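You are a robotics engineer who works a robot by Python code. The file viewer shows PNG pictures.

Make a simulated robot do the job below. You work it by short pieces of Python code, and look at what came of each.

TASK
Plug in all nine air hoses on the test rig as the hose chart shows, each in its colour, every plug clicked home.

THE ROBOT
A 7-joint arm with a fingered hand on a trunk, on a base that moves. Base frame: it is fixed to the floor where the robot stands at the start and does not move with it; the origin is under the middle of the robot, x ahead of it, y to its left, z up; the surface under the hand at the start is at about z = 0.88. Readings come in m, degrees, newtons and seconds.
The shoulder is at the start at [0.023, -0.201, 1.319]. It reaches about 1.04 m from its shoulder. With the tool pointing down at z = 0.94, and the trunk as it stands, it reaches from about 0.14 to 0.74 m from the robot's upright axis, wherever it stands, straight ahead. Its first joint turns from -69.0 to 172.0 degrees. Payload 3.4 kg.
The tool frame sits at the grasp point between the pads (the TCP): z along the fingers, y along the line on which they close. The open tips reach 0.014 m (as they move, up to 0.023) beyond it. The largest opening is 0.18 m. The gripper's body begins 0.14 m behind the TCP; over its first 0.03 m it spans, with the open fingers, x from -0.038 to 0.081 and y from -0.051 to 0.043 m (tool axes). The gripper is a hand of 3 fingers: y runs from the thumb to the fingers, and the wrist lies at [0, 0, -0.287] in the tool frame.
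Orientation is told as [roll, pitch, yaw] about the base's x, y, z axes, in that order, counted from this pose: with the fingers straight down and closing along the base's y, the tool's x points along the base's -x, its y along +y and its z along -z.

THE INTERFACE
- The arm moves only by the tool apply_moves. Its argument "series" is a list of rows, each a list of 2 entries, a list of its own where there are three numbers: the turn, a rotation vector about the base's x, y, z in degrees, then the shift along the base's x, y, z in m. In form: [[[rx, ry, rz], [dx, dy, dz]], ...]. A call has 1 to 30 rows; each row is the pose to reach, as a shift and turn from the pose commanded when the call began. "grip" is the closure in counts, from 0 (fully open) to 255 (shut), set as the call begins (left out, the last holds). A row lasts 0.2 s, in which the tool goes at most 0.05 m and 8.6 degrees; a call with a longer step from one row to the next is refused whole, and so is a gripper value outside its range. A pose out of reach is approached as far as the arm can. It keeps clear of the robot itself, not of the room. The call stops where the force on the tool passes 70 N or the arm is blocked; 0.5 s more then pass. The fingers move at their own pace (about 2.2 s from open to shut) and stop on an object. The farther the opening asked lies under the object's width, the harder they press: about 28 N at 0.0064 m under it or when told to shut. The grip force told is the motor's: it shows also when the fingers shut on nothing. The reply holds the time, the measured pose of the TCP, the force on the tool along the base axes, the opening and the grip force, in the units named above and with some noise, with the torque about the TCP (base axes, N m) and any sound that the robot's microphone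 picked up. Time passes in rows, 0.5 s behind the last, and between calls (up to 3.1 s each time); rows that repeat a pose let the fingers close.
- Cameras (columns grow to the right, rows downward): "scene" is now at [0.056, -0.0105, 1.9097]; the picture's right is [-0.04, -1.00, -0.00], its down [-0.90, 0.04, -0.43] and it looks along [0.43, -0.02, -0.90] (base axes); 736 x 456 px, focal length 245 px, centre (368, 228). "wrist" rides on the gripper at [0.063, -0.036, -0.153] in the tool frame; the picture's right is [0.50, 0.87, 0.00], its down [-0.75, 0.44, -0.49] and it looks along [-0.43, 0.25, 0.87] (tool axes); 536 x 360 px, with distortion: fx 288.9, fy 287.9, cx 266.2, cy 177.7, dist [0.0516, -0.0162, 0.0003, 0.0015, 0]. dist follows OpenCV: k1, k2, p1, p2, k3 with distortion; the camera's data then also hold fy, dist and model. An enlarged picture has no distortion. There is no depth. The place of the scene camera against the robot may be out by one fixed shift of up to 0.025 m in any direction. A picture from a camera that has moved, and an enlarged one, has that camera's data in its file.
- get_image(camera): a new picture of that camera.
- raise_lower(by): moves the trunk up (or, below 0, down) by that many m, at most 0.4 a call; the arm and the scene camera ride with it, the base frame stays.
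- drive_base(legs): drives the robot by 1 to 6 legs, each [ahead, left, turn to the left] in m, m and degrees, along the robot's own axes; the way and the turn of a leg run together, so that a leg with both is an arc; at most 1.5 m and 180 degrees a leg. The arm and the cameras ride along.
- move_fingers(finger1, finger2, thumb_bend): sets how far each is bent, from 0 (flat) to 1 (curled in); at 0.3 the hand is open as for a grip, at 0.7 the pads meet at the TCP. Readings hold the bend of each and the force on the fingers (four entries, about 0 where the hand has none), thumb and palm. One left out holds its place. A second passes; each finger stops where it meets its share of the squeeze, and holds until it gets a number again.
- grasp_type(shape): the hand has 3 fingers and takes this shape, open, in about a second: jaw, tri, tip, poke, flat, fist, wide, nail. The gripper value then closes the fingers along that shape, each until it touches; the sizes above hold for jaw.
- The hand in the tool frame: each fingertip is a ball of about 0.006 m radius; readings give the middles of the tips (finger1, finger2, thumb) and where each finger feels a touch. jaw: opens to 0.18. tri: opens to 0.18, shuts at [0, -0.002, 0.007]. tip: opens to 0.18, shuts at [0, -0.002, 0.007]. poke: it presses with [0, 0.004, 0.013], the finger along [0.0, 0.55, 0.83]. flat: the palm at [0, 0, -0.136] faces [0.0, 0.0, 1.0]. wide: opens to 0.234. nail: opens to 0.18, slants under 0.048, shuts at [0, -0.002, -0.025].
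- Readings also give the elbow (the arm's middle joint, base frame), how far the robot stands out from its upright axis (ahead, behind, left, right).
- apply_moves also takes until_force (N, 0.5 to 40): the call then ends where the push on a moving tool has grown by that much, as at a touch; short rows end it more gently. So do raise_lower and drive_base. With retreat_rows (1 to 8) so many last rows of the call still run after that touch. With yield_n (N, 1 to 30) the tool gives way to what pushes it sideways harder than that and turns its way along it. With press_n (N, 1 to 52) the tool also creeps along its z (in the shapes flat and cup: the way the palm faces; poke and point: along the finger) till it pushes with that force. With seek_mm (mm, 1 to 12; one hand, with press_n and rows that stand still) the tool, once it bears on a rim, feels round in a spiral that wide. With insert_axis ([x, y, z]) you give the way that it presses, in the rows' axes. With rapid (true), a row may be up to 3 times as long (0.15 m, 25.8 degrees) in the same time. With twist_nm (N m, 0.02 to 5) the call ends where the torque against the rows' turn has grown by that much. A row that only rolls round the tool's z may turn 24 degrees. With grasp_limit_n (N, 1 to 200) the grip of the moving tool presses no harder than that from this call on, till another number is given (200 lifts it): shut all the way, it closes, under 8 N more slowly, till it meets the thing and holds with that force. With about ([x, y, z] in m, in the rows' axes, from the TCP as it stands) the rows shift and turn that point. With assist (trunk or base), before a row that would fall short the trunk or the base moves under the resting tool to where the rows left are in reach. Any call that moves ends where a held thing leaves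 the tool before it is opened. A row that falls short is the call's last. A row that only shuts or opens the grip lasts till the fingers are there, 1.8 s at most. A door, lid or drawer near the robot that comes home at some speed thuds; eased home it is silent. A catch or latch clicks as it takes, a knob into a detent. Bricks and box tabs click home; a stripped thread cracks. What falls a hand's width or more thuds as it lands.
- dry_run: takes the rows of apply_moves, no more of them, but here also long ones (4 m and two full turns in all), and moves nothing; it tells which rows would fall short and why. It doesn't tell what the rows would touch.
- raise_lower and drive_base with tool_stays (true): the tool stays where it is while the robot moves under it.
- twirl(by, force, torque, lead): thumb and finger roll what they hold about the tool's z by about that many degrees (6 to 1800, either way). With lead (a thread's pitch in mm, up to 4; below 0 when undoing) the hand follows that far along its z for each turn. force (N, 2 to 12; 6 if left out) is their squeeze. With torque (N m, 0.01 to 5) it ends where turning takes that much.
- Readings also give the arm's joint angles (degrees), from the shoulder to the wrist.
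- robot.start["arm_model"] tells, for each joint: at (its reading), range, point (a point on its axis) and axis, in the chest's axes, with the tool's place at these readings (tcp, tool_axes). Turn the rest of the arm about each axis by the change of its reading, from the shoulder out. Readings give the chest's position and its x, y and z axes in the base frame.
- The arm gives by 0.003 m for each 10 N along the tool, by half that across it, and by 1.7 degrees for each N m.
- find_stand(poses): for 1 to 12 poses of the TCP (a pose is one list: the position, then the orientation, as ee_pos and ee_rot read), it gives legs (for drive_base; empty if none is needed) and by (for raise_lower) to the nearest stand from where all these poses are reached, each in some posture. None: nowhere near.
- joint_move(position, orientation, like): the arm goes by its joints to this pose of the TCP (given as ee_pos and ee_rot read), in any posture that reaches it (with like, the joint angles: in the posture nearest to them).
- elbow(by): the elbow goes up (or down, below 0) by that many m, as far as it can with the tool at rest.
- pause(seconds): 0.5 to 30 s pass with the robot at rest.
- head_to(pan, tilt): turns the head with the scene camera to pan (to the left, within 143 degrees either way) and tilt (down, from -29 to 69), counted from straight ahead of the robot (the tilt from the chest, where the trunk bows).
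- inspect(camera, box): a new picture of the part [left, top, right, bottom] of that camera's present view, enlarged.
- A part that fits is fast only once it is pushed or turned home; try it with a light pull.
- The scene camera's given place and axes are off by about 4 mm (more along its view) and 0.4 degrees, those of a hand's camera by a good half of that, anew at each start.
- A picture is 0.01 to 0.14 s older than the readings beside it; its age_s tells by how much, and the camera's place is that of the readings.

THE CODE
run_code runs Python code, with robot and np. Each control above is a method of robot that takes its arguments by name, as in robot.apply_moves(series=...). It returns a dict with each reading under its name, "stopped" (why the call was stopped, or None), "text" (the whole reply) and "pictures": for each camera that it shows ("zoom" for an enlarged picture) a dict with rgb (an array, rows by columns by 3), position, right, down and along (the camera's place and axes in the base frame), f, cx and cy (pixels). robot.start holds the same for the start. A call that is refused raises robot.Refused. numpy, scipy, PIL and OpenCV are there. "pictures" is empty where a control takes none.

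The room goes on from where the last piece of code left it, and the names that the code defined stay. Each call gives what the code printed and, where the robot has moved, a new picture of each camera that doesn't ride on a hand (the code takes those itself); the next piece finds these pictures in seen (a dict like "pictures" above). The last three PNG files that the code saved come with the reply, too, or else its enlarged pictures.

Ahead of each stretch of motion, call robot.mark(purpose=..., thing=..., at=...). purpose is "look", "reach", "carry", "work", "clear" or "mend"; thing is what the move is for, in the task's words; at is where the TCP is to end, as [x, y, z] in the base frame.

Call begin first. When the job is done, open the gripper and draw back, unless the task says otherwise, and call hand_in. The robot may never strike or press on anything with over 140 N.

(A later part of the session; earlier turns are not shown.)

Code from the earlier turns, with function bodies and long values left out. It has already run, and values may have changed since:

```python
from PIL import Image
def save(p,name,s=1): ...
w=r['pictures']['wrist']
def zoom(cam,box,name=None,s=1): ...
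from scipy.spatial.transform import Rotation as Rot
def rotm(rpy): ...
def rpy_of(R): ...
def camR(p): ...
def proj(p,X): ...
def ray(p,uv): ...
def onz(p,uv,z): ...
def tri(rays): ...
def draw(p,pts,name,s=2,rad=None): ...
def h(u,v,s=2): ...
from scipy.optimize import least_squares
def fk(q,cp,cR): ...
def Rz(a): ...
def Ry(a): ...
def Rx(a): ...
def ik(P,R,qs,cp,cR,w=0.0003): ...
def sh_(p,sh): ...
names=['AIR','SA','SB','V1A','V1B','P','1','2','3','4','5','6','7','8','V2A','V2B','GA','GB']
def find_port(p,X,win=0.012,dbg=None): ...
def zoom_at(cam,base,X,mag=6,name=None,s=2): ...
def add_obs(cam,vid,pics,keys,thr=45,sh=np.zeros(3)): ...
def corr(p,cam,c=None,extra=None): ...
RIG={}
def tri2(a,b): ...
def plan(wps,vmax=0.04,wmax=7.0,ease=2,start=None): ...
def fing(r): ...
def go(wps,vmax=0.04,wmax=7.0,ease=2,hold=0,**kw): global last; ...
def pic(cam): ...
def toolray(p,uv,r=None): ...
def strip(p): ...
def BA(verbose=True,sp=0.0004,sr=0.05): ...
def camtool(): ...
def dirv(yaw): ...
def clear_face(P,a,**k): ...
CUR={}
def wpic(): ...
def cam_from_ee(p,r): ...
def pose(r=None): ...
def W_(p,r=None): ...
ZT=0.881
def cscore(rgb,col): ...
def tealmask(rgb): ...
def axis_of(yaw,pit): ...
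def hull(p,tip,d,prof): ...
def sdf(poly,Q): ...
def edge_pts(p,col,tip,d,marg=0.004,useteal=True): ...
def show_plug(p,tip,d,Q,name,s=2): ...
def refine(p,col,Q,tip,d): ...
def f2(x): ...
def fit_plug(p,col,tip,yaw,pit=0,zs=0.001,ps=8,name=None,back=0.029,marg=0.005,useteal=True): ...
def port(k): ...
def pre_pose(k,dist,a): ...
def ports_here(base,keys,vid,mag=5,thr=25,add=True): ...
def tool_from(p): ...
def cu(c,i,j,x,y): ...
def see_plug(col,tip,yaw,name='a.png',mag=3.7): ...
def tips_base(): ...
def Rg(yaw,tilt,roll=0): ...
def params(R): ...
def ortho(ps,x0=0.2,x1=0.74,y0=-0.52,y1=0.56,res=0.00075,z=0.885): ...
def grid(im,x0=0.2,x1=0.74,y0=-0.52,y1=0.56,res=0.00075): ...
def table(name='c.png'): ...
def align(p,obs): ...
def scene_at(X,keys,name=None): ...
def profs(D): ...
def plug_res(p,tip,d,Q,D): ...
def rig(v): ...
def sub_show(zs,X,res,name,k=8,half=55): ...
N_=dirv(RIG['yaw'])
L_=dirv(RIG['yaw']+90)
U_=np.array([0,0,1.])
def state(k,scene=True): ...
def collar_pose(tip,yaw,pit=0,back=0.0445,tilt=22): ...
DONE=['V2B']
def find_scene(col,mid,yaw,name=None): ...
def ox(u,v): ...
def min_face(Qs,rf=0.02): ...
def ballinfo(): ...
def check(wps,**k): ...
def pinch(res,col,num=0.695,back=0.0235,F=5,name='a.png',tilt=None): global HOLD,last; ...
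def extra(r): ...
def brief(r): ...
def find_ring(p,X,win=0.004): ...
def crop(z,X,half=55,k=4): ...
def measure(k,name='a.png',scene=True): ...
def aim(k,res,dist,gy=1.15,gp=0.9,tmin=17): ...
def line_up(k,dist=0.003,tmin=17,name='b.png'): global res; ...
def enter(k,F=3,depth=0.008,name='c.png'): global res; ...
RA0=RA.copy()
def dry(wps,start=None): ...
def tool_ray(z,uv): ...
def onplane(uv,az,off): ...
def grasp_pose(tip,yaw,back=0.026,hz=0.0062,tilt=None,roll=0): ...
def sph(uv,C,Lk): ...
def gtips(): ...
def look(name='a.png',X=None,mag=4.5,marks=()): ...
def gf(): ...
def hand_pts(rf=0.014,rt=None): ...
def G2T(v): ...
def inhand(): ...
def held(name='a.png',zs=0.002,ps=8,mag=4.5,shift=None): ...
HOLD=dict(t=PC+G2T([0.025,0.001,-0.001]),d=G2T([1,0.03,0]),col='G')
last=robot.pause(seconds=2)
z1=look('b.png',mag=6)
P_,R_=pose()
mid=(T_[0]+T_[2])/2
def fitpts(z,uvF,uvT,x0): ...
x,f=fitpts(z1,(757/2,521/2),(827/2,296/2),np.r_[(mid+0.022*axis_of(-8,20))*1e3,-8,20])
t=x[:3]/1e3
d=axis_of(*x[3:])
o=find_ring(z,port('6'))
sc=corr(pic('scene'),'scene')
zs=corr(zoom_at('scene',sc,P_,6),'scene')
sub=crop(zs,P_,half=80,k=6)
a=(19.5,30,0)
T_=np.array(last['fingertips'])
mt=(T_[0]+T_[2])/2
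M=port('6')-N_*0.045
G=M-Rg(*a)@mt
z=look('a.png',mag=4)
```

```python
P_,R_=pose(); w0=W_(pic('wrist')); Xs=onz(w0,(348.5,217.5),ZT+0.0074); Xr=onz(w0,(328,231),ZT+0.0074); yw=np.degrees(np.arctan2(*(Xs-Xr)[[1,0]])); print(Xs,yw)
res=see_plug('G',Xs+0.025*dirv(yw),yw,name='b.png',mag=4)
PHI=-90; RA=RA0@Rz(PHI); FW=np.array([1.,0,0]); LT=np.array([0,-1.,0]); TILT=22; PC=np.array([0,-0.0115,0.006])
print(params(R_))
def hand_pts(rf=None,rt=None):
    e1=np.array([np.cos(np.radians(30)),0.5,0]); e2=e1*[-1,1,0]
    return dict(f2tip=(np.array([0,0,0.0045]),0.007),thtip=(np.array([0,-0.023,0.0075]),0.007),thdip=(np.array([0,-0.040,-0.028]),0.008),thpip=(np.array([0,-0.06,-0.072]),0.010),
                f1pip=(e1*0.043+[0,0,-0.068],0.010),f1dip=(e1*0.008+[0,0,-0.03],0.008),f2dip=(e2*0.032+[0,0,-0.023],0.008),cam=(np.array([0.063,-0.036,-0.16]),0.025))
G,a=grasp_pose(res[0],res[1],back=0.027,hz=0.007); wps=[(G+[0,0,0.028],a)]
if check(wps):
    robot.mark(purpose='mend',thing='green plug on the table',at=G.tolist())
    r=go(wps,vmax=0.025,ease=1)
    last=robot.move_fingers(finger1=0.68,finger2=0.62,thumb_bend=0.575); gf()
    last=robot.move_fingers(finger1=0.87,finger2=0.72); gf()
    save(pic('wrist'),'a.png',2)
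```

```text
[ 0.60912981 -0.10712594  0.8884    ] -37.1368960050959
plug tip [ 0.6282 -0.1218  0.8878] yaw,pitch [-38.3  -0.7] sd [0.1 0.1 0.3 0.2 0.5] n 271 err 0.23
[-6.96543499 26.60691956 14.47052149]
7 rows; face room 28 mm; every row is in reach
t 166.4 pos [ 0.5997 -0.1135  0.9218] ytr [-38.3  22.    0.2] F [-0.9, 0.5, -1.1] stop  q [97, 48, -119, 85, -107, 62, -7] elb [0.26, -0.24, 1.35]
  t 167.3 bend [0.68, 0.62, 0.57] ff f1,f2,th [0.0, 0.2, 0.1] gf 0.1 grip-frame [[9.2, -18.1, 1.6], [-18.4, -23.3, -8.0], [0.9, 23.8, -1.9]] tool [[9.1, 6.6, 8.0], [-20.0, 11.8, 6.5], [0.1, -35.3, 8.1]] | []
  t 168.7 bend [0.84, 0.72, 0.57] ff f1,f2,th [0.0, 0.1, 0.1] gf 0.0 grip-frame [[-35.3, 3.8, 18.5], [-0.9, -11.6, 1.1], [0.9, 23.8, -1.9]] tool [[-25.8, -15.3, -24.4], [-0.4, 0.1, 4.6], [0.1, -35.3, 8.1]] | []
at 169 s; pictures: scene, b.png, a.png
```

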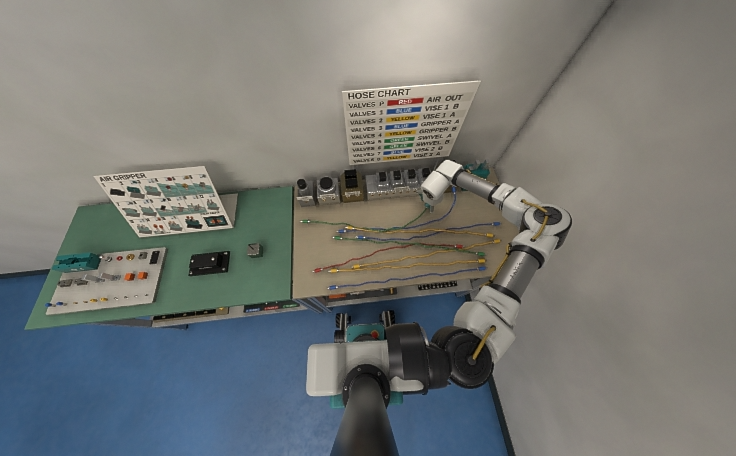

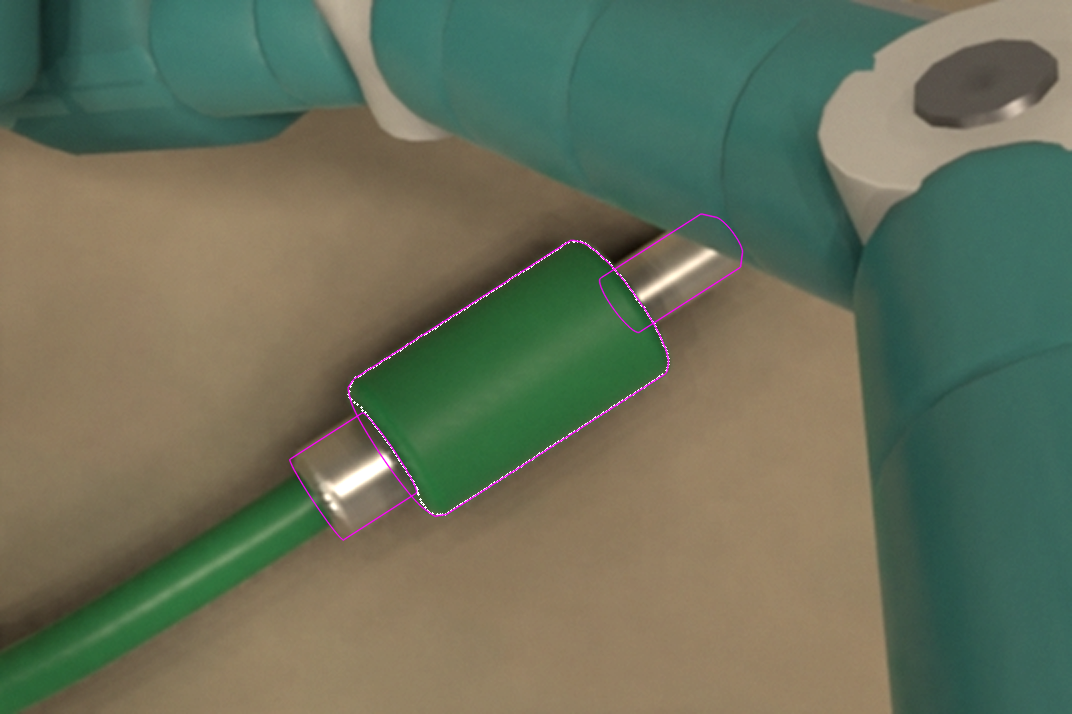

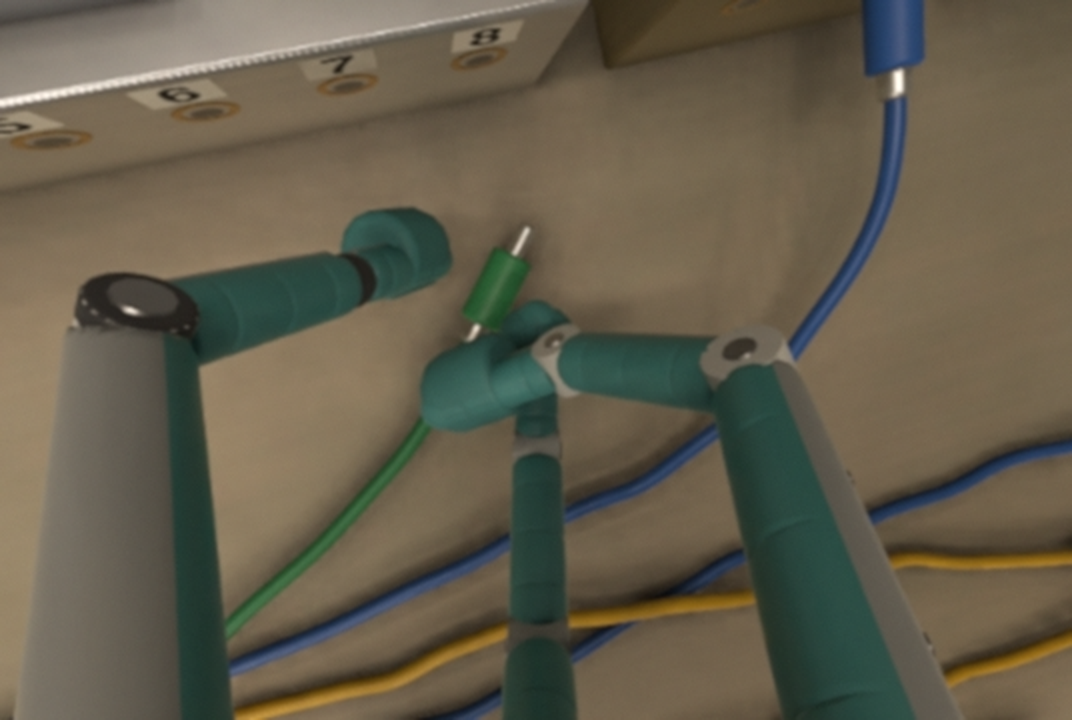

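```python
ROLL=6
res=see_plug('G',res[0],res[1],name=None,mag=4)
G,a=grasp_pose(res[0],res[1],back=0.027,hz=0.007,roll=ROLL); G=G-dirv(res[1]+90)*0.0035
robot.mark(purpose='reach',thing='green plug',at=G.tolist())
r=go([(G+[0,0,0.012],a)],vmax=0.01,ease=1)
r=go([(G+[0,0,-0.004],a)],vmax=0.003,ease=0,until_force=2.5); gf(); print('  tip heights',((tips_base()[:,2]-ZT)*1e3).round(1))
def film(n,dt=0.5):
    global last
    out=[]
    for i in range(n):
        if i or dt is None: last=robot.pause(seconds=0.5); gf()
        z=look('tmp.png',mag=4.5); out.append(np.clip(z['rgb']*1.5,0,255).astype(np.uint8))
    import os; os.remove('tmp.png'); return out
def sheet(ims,name='a.png',cols=3):
    while len(ims)%cols: ims=ims+[np.zeros_like(ims[0])]
    h_=min(i.shape[0] for i in ims); w_=min(i.shape[1] for i in ims)
    Image.fromarray(np.vstack([np.hstack([i[:h_,:w_] for i in ims[j:j+cols]]) for j in range(0,len(ims),cols)])).save(name)
ims=film(1)
last=robot.move_fingers(thumb_bend=0.645); gf(); print('  tip heights',((tips_base()[:,2]-ZT)*1e3).round(1),last['force'])
ims+=film(5); sheet(ims)
```

```text
plug tip [ 0.6285 -0.1224  0.8885] yaw,pitch [-38.2  -0.8] sd [0.1 0.1 0.3 0.2 0.5] n 215 err 0.17
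t 169.8 pos [ 0.5958 -0.118   0.9042] ytr [-38.3  21.9   5.8] F [-0.4, 0.7, 0.2] stop  q [95, 53, -118, 87, -109, 55, -6] elb [0.24, -0.26, 1.34]
t 171.8 pos [ 0.5948 -0.1161  0.8909] ytr [-38.4  22.1   5.9] F [0.2, -0.5, 0.4] stop stopped in row 6: the force on the tool changed by as much a q [94, 52, -118, 87, -110, 54, -5] elb [0.25, -0.26, 1.34]
  t 171.8 bend [0.87, 0.72, 0.56] ff f1,f2,th [0.0, 0.0, 0.1] gf 0.0 grip-frame [[-41.5, 4.3, 24.4], [-0.9, -11.6, 1.1], [0.5, 25.2, -0.5]] tool [[-29.3, -15.8, -32.2], [-0.4, 0.1, 4.6], [0.3, -36.7, 6.7]] | []
  tip heights [30.2  5.5  7.6]
  t 173.2 bend [0.87, 0.73, 0.61] ff f1,f2,th [0.1, 9.0, 11.5] gf 10.3 grip-frame [[-41.5, 4.3, 24.4], [0.0, -8.7, 3.5], [0.5, 14.2, 0.0]] tool [[-29.3, -15.8, -32.2], [1.3, -2.8, 2.8], [0.5, -25.7, 6.2]] | ['touch: [-, [0.0017, -0.006, 0.003], [-0.0001, -0.0231, 0.0071]]']
  tip heights [29.6  7.5  6.4] [-0.2, -0.1, 1.2]
  t 174.1 bend [0.87, 0.73, 0.64] ff f1,f2,th [0.1, 9.6, 14.6] gf 12.1 grip-frame [[-41.5, 4.3, 24.4], [0.7, -8.4, 3.4], [1.7, 13.8, -2.4]] tool [[-29.3, -15.8, -32.2], [1.9, -3.1, 3.1], [0.7, -25.3, 8.9]] | ['touch: [-, [0.0017, -0.0071, 0.0064], [-0.0007, -0.0224, 0.0104]]']
  t 174.6 bend [0.87, 0.73, 0.64] ff f1,f2,th [0.0, 9.5, 14.6] gf 12.3 grip-frame [[-41.5, 4.3, 24.4], [0.7, -8.4, 3.4], [1.7, 13.8, -2.4]] tool [[-29.3, -15.8, -32.2], [1.9, -3.1, 3.1], [0.7, -25.3, 8.9]] | ['touch: [-, [0.0015, -0.0073, 0.0057], [-0.001, -0.0226, 0.0108]]']
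  t 175.1 bend [0.87, 0.73, 0.64] ff f1,f2,th [0.0, 9.6, 14.6] gf 12.3 grip-frame [[-41.5, 4.3, 24.4], [0.7, -8.4, 3.4], [1.7, 13.8, -2.4]] tool [[-29.3, -15.8, -32.2], [1.9, -3.1, 3.1], [0.7, -25.3, 8.9]] | ['touch: [-, [0.002, -0.0068, 0.0064], [-0.0007, -0.023, 0.0103]]']
  t 175.6 bend [0.87, 0.73, 0.64] ff f1,f2,th [0.1, 9.4, 14.6] gf 12.1 grip-frame [[-41.5, 4.3, 24.4], [0.7, -8.4, 3.4], [1.7, 13.8, -2.4]] tool [[-29.3, -15.8, -32.2], [1.9, -3.1, 3.1], [0.7, -25.3, 8.9]] | ['touch: [-, [0.0027, -0.0073, 0.0062], [-0.0014, -0.0237, 0.0106]]']
at 176 s; pictures: scene, a.png
```

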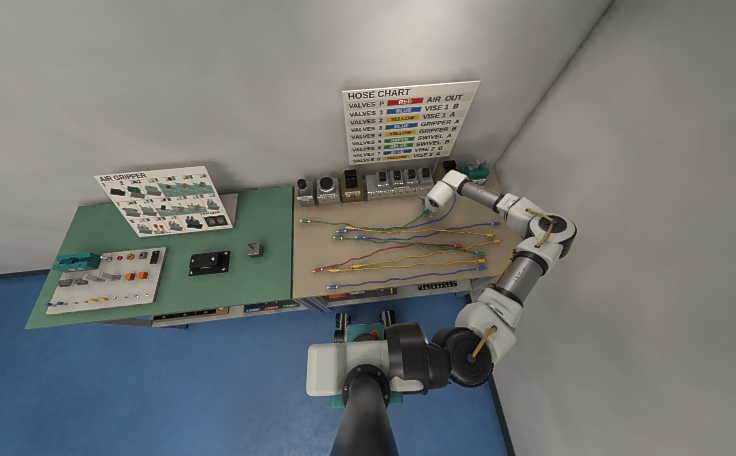

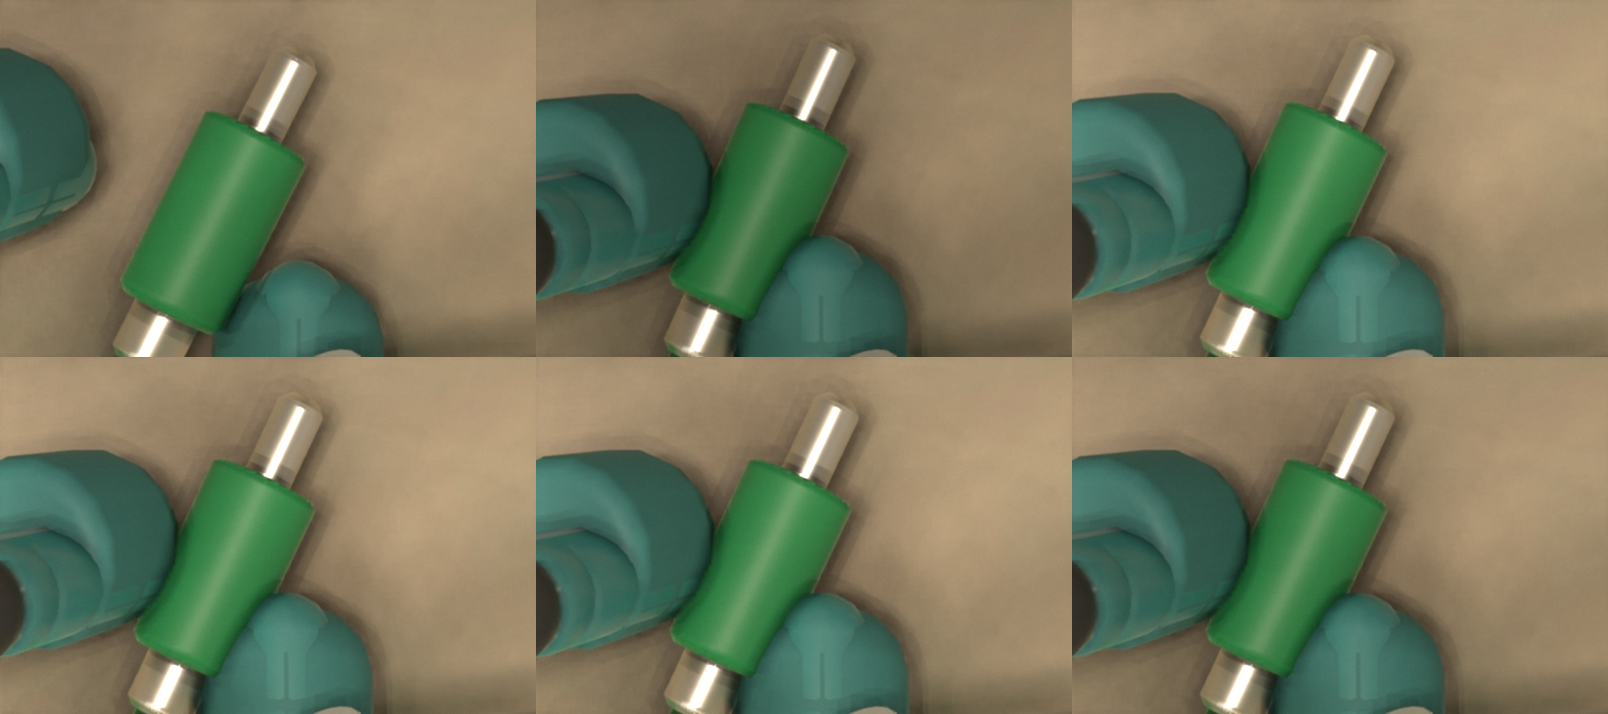

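```python
HOLD=dict(t=PC+G2T([0.029,0.003,0.001]),d=G2T([1,0,0]),col='G')
res=held('b.png',zs=0.001,ps=2)
robot.mark(purpose='carry',thing='green plug to VALVES 6',at=(port('6')-N_*0.04).tolist())
P_,R_=pose(); a=tuple(params(R_))
r=go([(P_+[-0.003,0.008,0.014],(a[0]+4,a[1],a[2]))],vmax=0.008,ease=1); gf(); res=held('c.png')
Pp,ap=pre_pose('6',0.008,(RIG['yaw'],TILT,ROLL))
wps=[(Pp+np.array([-0.025,-0.012,-0.004]),(-8,TILT,ROLL)),(Pp,ap)]
if last['finger forces'][1]>4 and check(wps,vmax=0.025):
    r=go(wps,vmax=0.025,hold=1); gf(); res=held('a.png',mag=3.6); print(rig(port('6')-res[0])*1e3)
```

```text
plug tip [ 0.6283 -0.1223  0.8898] yaw,pitch [-36.5  -0.9] sd [0.1 0.1 0.4 0.1 0.6] n 131 err 0.17
  in hand: tip [29.6  3.4  1. ] yaw 1.7 pitch -1.1
t 176.7 pos [ 0.5912 -0.109   0.9047] ytr [-34.1  22.    6.1] F [-0.2, 0.1, 0.3] stop  q [95, 54, -118, 89, -110, 54, -9] elb [0.24, -0.26, 1.34]
  t 176.7 bend [0.87, 0.73, 0.64] ff f1,f2,th [0.1, 8.2, 7.8] gf 8.4 grip-frame [[-41.5, 4.3, 24.4], [1.0, -6.8, 5.2], [1.7, 13.8, -2.4]] tool [[-29.3, -15.8, -32.2], [2.9, -4.7, 1.6], [0.7, -25.3, 8.9]] | ['touch: [-, [0.002, -0.0079, 0.0057], [0.0004, -0.0223, 0.0079]]']
plug tip [ 0.6274 -0.1131  0.9026] yaw,pitch [-30.8   0.5] sd [0.1 0.1 0.4 0.1 0.6] n 133 err 0.13
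  in hand: tip [30.   5.1  1.7] yaw 3.4 pitch 0.1
8 rows; face room 21 mm; every row is in reach
t 179.2 pos [ 0.6282 -0.0608  0.9279] ytr [ 3.2 22.3  6.1] F [0.2, 0.5, 0.8] stop  q [94, 54, -116, 82, -90, 45, -63] elb [0.24, -0.27, 1.33]
  t 179.2 bend [0.87, 0.74, 0.64] ff f1,f2,th [0.0, 8.2, 7.9] gf 8.0 grip-frame [[-41.5, 4.3, 24.4], [2.7, -6.8, 5.0], [1.7, 13.8, -2.4]] tool [[-29.3, -15.8, -32.2], [4.4, -4.7, 2.4], [0.7, -25.3, 8.9]] | ['touch: [-, [0.0026, -0.0079, 0.0036], [0.0014, -0.0218, 0.0071]]']
plug tip [ 0.6596 -0.0412  0.9283] yaw,pitch [7.7 3.7] sd [0.  0.1 0.4 0.2 0.6] n 152 err 0.24
  in hand: tip [30.2  6.2  3.9] yaw 4.8 pitch 2.8
[ 7.0704285  -1.56876424 -2.08693663]
at 179 s; pictures: scene, b.png, c.png, a.png
```

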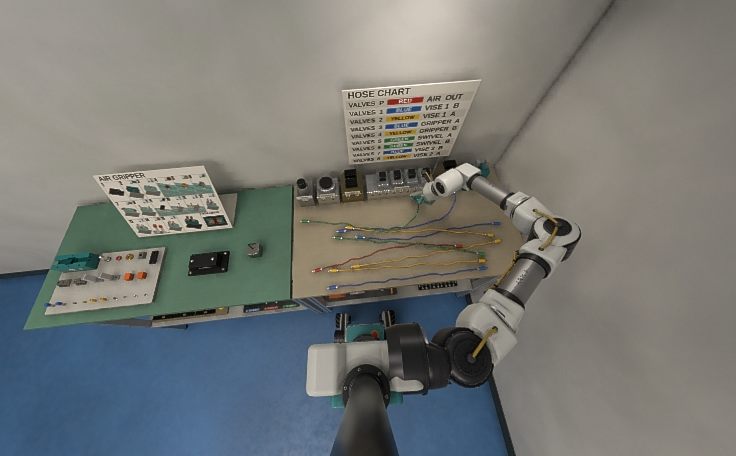

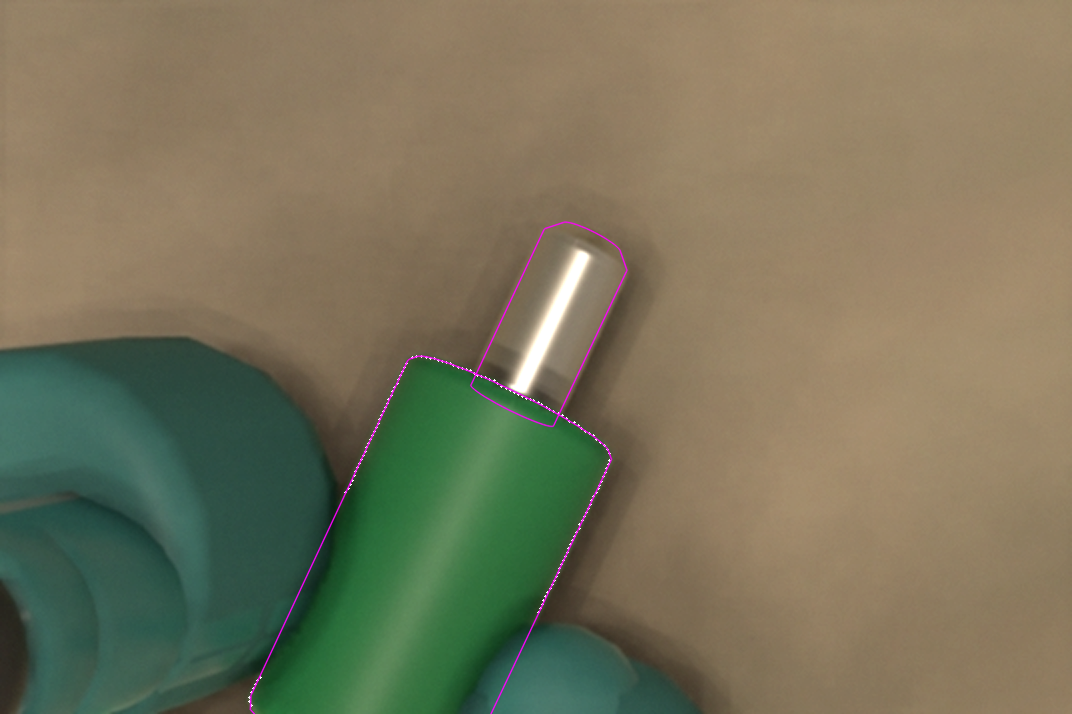

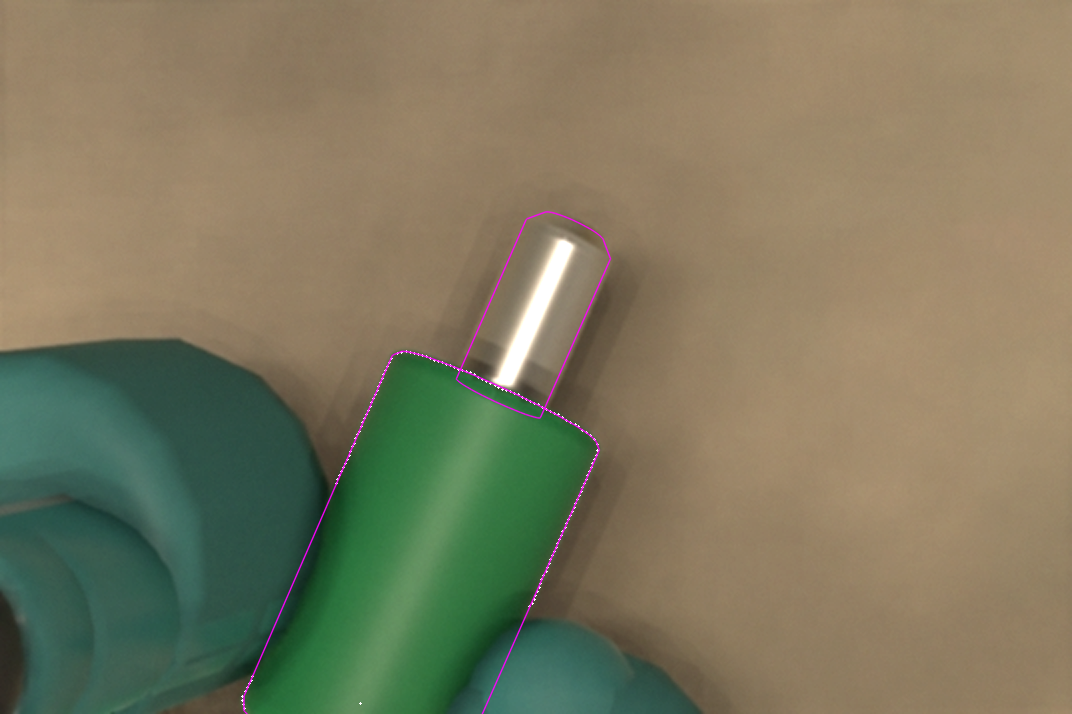

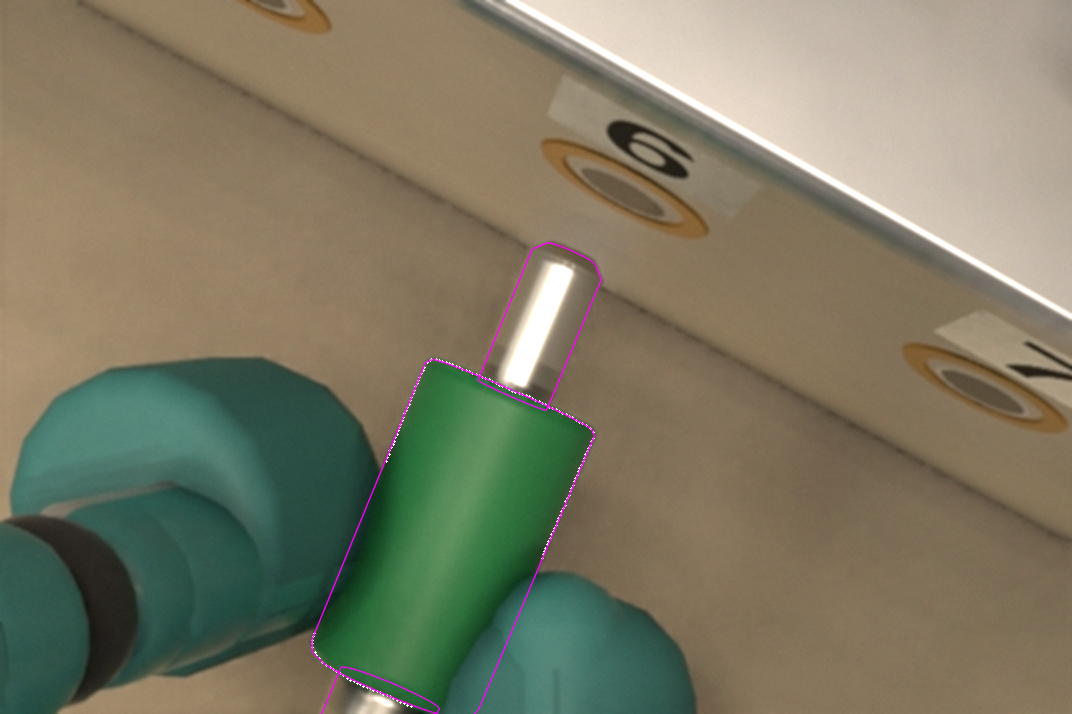

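```python
def measure(k,name='a.png',mag=3.4):
    P_,R_=pose(); d=R_@HOLD['d']; t=P_+R_@HOLD['t']; col=HOLD['col']
    z=W_(zoom_at('wrist',W_(w),t-0.008*d,mag)); i=names.index(k); obs=[]
    for n in names[max(0,i-1):i+2]:
        if n in DONE or (n==k and (port(k)-t)@N_<0.0025): continue
        o=find_ring(z,port(n))
        if o is not None and o[1]>0.08: obs.append((n,o[0]))
    if obs:
        def g(x):
            q=dict(z); q['position']=z['position']+x/1e3
            return np.r_[np.concatenate([(proj(q,port(n))[0]-uv)/(0.7 if n==k else 1.5) for n,uv in obs]),x/np.array([2,2,0.7])]
        s=least_squares(g,np.zeros(3)); CUR['shift']=s.x/1e3; print('  rings',[n for n,_ in obs],'camera shift',rig(s.x).round(1),'res',s.fun[:-3].round(1))
    z['position']=z['position']+CUR.get('shift',np.zeros(3)); sh=CUR.get('shift',np.zeros(3))
    CUR['z']=z; t,y,pt=fit_plug(z,col,t+sh,np.degrees(np.arctan2(d[1],d[0])),np.degrees(np.arcsin(d[2])),zs=0.001,back=0.028)
    Q,px=edge_pts(z,col,t,axis_of(y,pt),marg=0.002); Q=refine(z,col,Q,t,axis_of(y,pt))
    th=np.linspace(0,6.28,40); ring=proj(z,port(k)+0.0075*(np.outer(np.cos(th),L_)+np.outer(np.sin(th),U_)))
    if name: show_plug(z,t,axis_of(y,pt),np.vstack([Q,ring]),name)
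    HOLD['t']=R_.T@(t-sh-P_); HOLD['d']=R_.T@axis_of(y,pt); v=rig(port(k)-t)*1e3; inhand()
    print('  => to port (fwd,left,up)',v.round(1),'yaw err %.1f pitch %.1f'%(y-RIG['yaw'],pt)); return t,y,pt
def port_pose(k,dist,a=None):
    "hand pose that puts the plug's tip dist before the port, the plug along the port's axis"
    P_,R_=pose()
    if a is None:
        d=R_@HOLD['d']; ax=np.cross(d,N_); a=params(Rot.from_rotvec(ax/np.linalg.norm(ax)*np.arcsin(np.linalg.norm(ax))).as_matrix()@R_)
    return port(k)-CUR.get('shift',0)-N_*dist-Rg(*a)@HOLD['t'],tuple(a)
res=measure('6','b.png')
Pp,ap=port_pose('6',0.003); print(Pp,ap)
robot.mark(purpose='work',thing='green plug into VALVES 6',at=(Pp+N_*0.016).tolist())
r=go([(Pp,ap)],vmax=0.004,wmax=3,ease=1,hold=1); gf(); res=measure('6','a.png')
```

```text
rings ['6', '7'] camera shift [ 0.2 -0.1  0. ] res [-0.1  0.   0.2 -0.1]
plug tip [ 0.6598 -0.0413  0.9283] yaw,pitch [7.7 3.8] sd [0.  0.1 0.4 0.2 0.7] n 143 err 0.24
  in hand: tip [30.2  6.3  3.8] yaw 4.9 pitch 2.9
  => to port (fwd,left,up) [ 6.9 -1.5 -2.1] yaw err 4.2 pitch 3.8
[ 0.63086493 -0.05971611  0.92799046] (np.float64(-1.3453429779211035), np.float64(18.55691048820195), np.float64(5.9368113031514635))
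t 180.5 pos [ 0.63   -0.0596  0.9292] ytr [-1.2 18.2  5.7] F [-0.3, 0.3, 0.0] stop  q [94, 51, -116, 78, -87, 50, -60] elb [0.25, -0.25, 1.33]
  t 180.5 bend [0.87, 0.74, 0.64] ff f1,f2,th [0.0, 8.3, 7.8] gf 8.1 grip-frame [[-41.5, 4.3, 24.4], [2.7, -6.8, 5.0], [1.7, 13.8, -2.4]] tool [[-29.3, -15.8, -32.2], [4.4, -4.7, 2.4], [0.7, -25.3, 8.9]] | ['touch: [-, [0.0036, -0.0084, 0.0041], [0.0005, -0.0221, 0.0075]]']
  rings ['6', '7'] camera shift [ 0.1 -0.2 -0.1] res [ 0.1  0.1 -0.1 -0.2]
plug tip [ 0.6628 -0.0423  0.9274] yaw,pitch [4.  0.1] sd [0.1 0.1 0.4 0.2 0.7] n 139 err 0.21
  in hand: tip [30.2  6.4  4.2] yaw 5.3 pitch 3.4
  => to port (fwd,left,up) [ 4.  -0.3 -1.2] yaw err 0.5 pitch 0.1
at 181 s; pictures: scene, b.png, a.png
```

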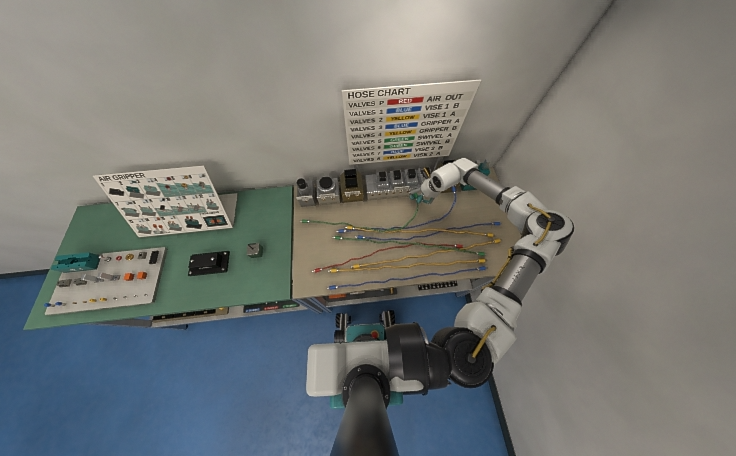

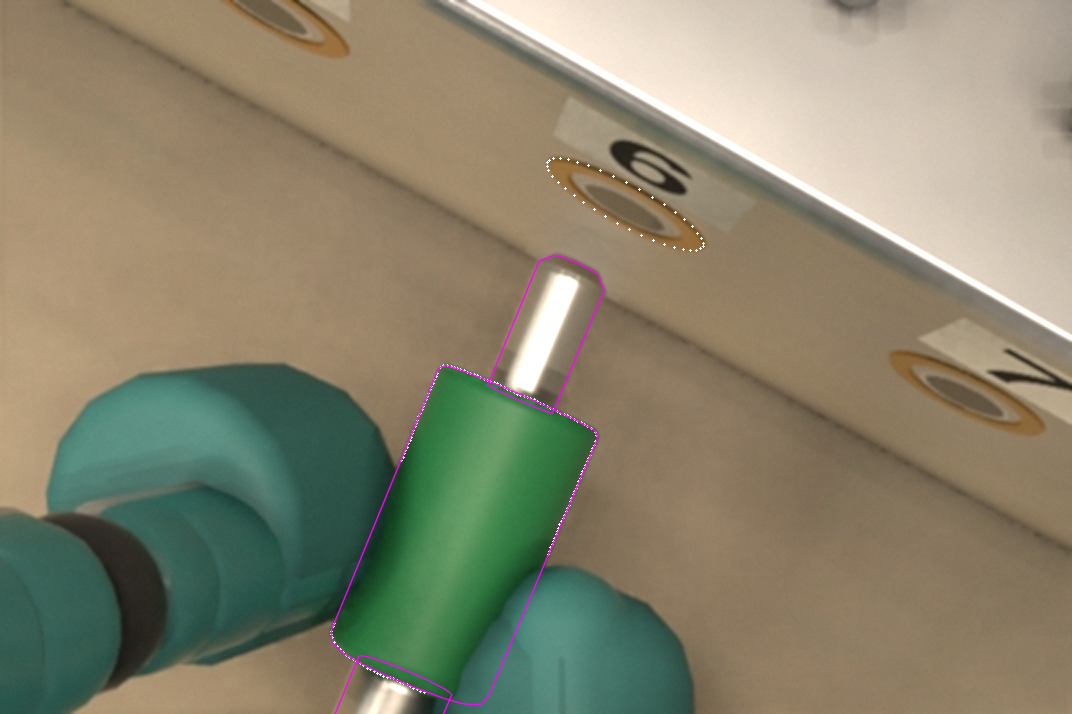

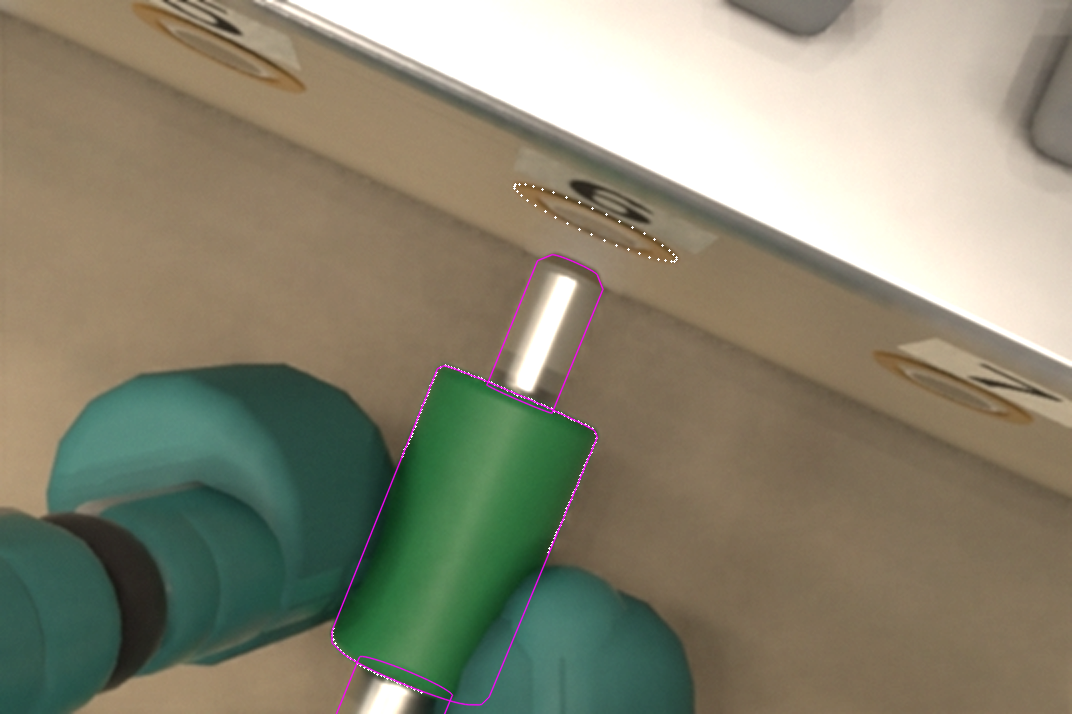

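```python
def push(k,F,depth,up=0.0,vmax=0.003,name='a.png',**kw):
    global res
    P_,R_=pose(); a=tuple(params(R_)); v=rig(port(k)-res[0]); c=P_+L_*v[1]+U_*v[2]; wps=[]
    if v[0]>0.0025: wps.append((c+N_*(v[0]-0.0015),a))
    else: c=P_
    wps.append((c+N_*(v[0]+depth)+U_*up,a))
    r=go(wps,vmax=vmax,ease=0,until_force=F,**kw); gf(); res=measure(k,name); return rig(port(k)-res[0])
v=push('6',7,0.016)
```

```text
t 182.6 pos [ 0.6409 -0.0596  0.9261] ytr [-0.8 17.8  5.6] F [-1.8, 1.0, -0.7] stop stopped in row 7: the force on the tool changed by as much a q [93, 49, -115, 75, -86, 50, -62] elb [0.26, -0.25, 1.33]
  t 182.6 bend [0.87, 0.74, 0.64] ff f1,f2,th [0.0, 9.1, 8.8] gf 8.8 grip-frame [[-41.5, 4.3, 24.4], [1.5, -6.7, 4.7], [1.1, 14.9, -3.3]] tool [[-29.3, -15.8, -32.2], [3.1, -4.8, 2.2], [-0.2, -26.4, 9.5]] | ['touch: [-, [0.0014, -0.0092, 0.0037], [0.0011, -0.0221, 0.0077]]']
plug tip [ 0.6723 -0.042   0.9247] yaw,pitch [3.3 1.3] sd [0.1 0.1 0.5 0.2 0.7] n 140 err 0.25
  in hand: tip [28.9  6.5  4.8] yaw 4.3 pitch 5.1
  => to port (fwd,left,up) [-5.5 -0.   1.5] yaw err -0.2 pitch 1.3
at 183 s; pictures: scene, a.png
```

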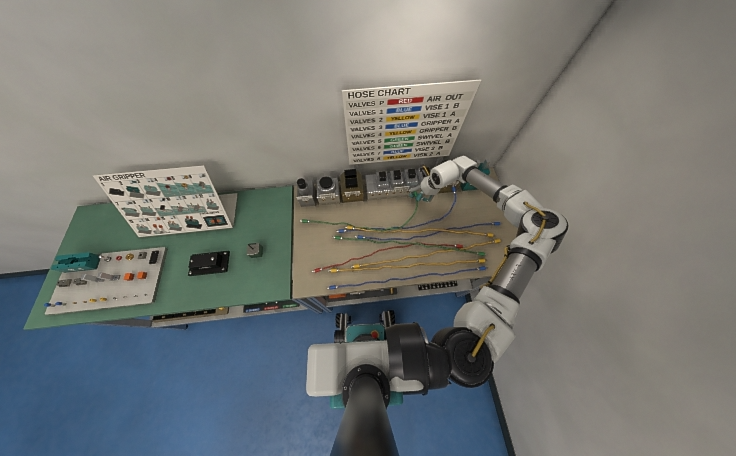

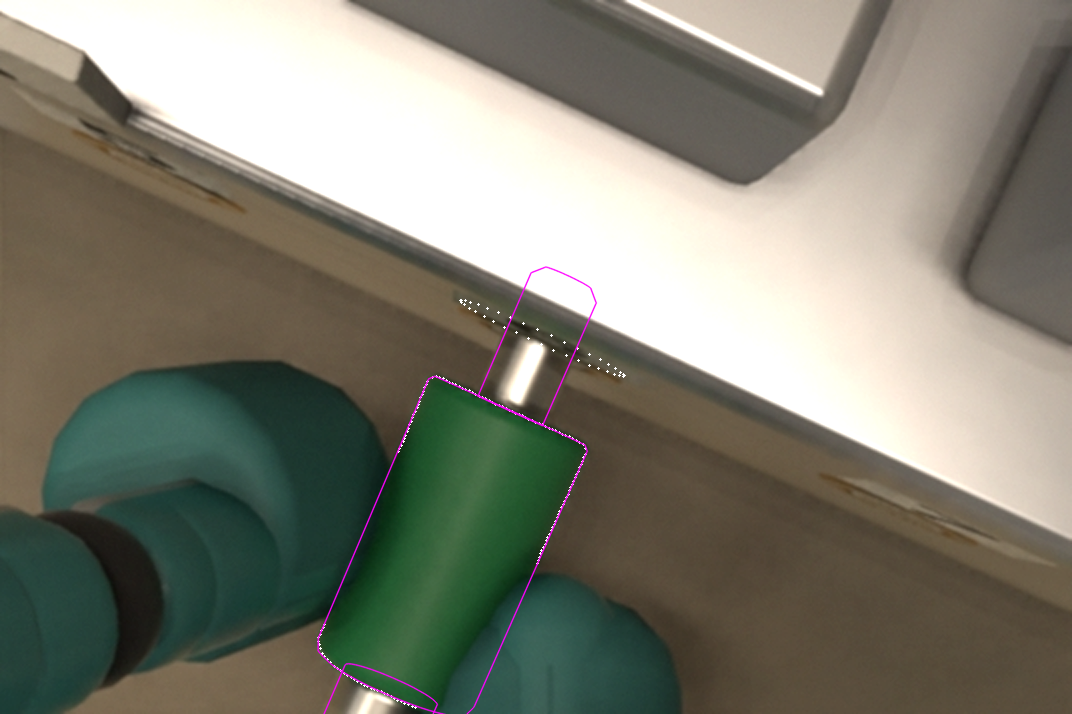

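```python
P_,R_=pose(); a=tuple(params(R_))
r=go([(P_+N_*0.019+U_*0.003,a)],vmax=0.003,ease=0,until_force=16); gf(); res=measure('6','a.png')
```

```text
t 184.5 pos [ 0.6567 -0.059   0.9303] ytr [-0.3 17.8  5.5] F [-10.4, 1.6, -1.7] stop  q [92, 47, -114, 71, -84, 51, -65] elb [0.27, -0.23, 1.33]
  t 184.5 bend [0.87, 0.72, 0.64] ff f1,f2,th [0.0, 8.5, 10.3] gf 9.1 grip-frame [[-41.5, 4.3, 24.4], [-3.5, -5.8, 1.4], [1.1, 14.9, -3.3]] tool [[-29.3, -15.8, -32.2], [-2.7, -5.7, 3.4], [-0.2, -26.4, 9.5]] | ['touch: [-, [-0.002, -0.0083, 0.0046], [0.0, -0.0228, 0.0094]]']
plug tip [ 0.6751 -0.0427  0.9275] yaw,pitch [1.3 0.3] sd [0.1 0.1 1.  0.2 1.2] n 74 err 0.11
  in hand: tip [16.1  4.7  2.6] yaw 1.7 pitch 4.3
  => to port (fwd,left,up) [-8.2  0.9 -1.3] yaw err -2.2 pitch 0.3
at 185 s; pictures: scene, a.png
```

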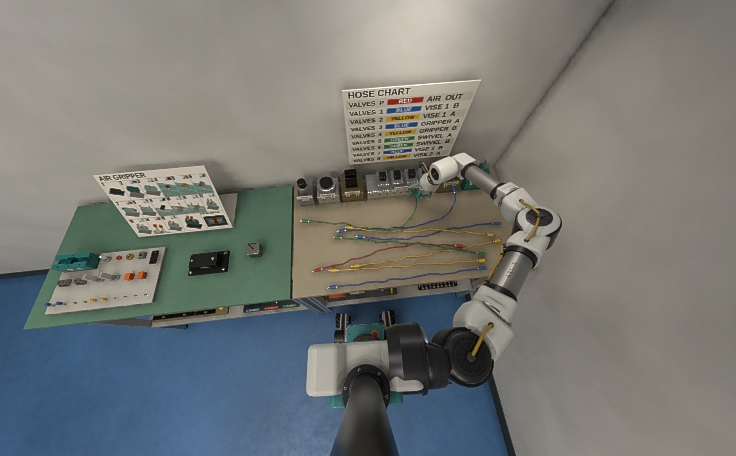

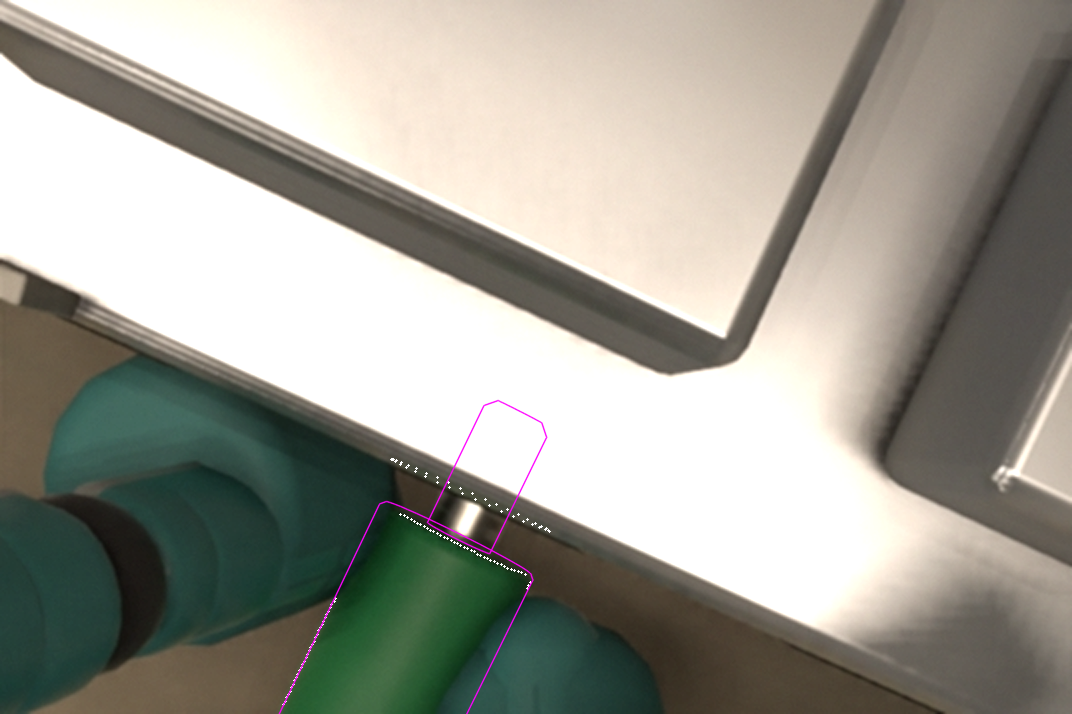

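```python
P_,R_=pose(); a=tuple(params(R_))
r=go([(P_-N_*0.005-U_*0.001,a)],vmax=0.003,ease=0); gf()
last=robot.move_fingers(thumb_bend=0.605,finger2=0.715); gf()
P_,R_=pose()
r=go([(P_-N_*0.0125-L_*0.001,a)],vmax=0.006,ease=1); gf()
HOLD['t']=pose()[1].T@(port('6')+N_*0.007-pose()[0]); res=measure('6','b.png')
last=robot.move_fingers(thumb_bend=0.67); gf(); print(last['force'])
ims=film(3); sheet(ims)
```

```text
t 185.2 pos [ 0.6558 -0.0588  0.9303] ytr [-0.6 18.1  5.6] F [-4.2, 1.9, -1.0] stop  q [92, 48, -114, 72, -84, 51, -65] elb [0.27, -0.24, 1.33]
  t 185.2 bend [0.87, 0.73, 0.64] ff f1,f2,th [0.1, 7.9, 9.9] gf 8.9 grip-frame [[-41.5, 4.3, 24.4], [-1.7, -5.9, 2.6], [1.1, 14.9, -3.3]] tool [[-29.3, -15.8, -32.2], [-0.6, -5.6, 2.9], [-0.2, -26.4, 9.5]] | ['touch: [-, [-0.0017, -0.0077, 0.0051], [0.0005, -0.0228, 0.0088]]']
  t 186.4 bend [0.87, 0.71, 0.58] ff f1,f2,th [0.1, 0.1, 4.0] gf 2.1 grip-frame [[-41.5, 4.3, 24.4], [-4.8, -8.9, -0.6], [2.0, 30.4, -4.2]] tool [[-29.3, -15.8, -32.2], [-4.7, -2.6, 4.7], [0.3, -41.9, 10.7]] | ['touch: [-, -, [0.0042, -0.0448, 0.017]]']
t 187.8 pos [ 0.6436 -0.0599  0.9291] ytr [-0.6 18.2  5.3] F [0.5, -0.1, 0.7] stop  q [93, 49, -114, 75, -86, 51, -62] elb [0.26, -0.24, 1.33]
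  t 187.8 bend [0.87, 0.71, 0.58] ff f1,f2,th [0.1, 0.0, 0.1] gf 0.0 grip-frame [[-41.5, 4.3, 24.4], [-3.3, -12.7, 0.1], [2.0, 30.4, -4.2]] tool [[-29.3, -15.8, -32.2], [-3.0, 1.2, 4.7], [0.3, -41.9, 10.7]] | []
plug tip [ 0.6738 -0.0418  0.925 ] yaw,pitch [1.1 0.3] sd [0.1 0.1 0.5 0.2 0.8] n 238 err 0.18
  in hand: tip [27.9  6.6  1.8] yaw 1.7 pitch 4.0
  => to port (fwd,left,up) [-7.  -0.1  1.2] yaw err -2.4 pitch 0.3
  t 189.1 bend [0.87, 0.71, 0.66] ff f1,f2,th [0.0, 7.4, 16.8] gf 12.3 grip-frame [[-41.5, 4.3, 24.4], [-2.1, -15.9, -1.2], [0.4, 6.8, -1.8]] tool [[-29.3, -15.8, -32.2], [-2.4, 4.4, 6.3], [-0.3, -18.3, 7.8]] | ['touch: [-, [-0.0026, -0.0003, 0.0062], [0.0007, -0.0148, 0.0074]]']
[-0.1, 9.1, 0.1]
  t 189.6 bend [0.87, 0.71, 0.66] ff f1,f2,th [0.1, 8.1, 17.7] gf 12.6 grip-frame [[-41.5, 4.3, 24.4], [-2.1, -15.9, -1.2], [0.4, 6.8, -1.8]] tool [[-29.3, -15.8, -32.2], [-2.4, 4.4, 6.3], [-0.3, -18.3, 7.8]] | ['touch: [-, [-0.0033, -0.0002, 0.0055], [0.0011, -0.0155, 0.0077]]']
  t 190.1 bend [0.87, 0.71, 0.66] ff f1,f2,th [0.0, 8.0, 17.7] gf 12.9 grip-frame [[-41.5, 4.3, 24.4], [-2.1, -15.9, -1.2], [0.4, 6.8, -1.8]] tool [[-29.3, -15.8, -32.2], [-2.4, 4.4, 6.3], [-0.3, -18.3, 7.8]] | ['touch: [-, [-0.003, -0.0007, 0.0066], [0.0014, -0.0151, 0.0085]]']
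at 190 s; pictures: scene, b.png, a.png
```

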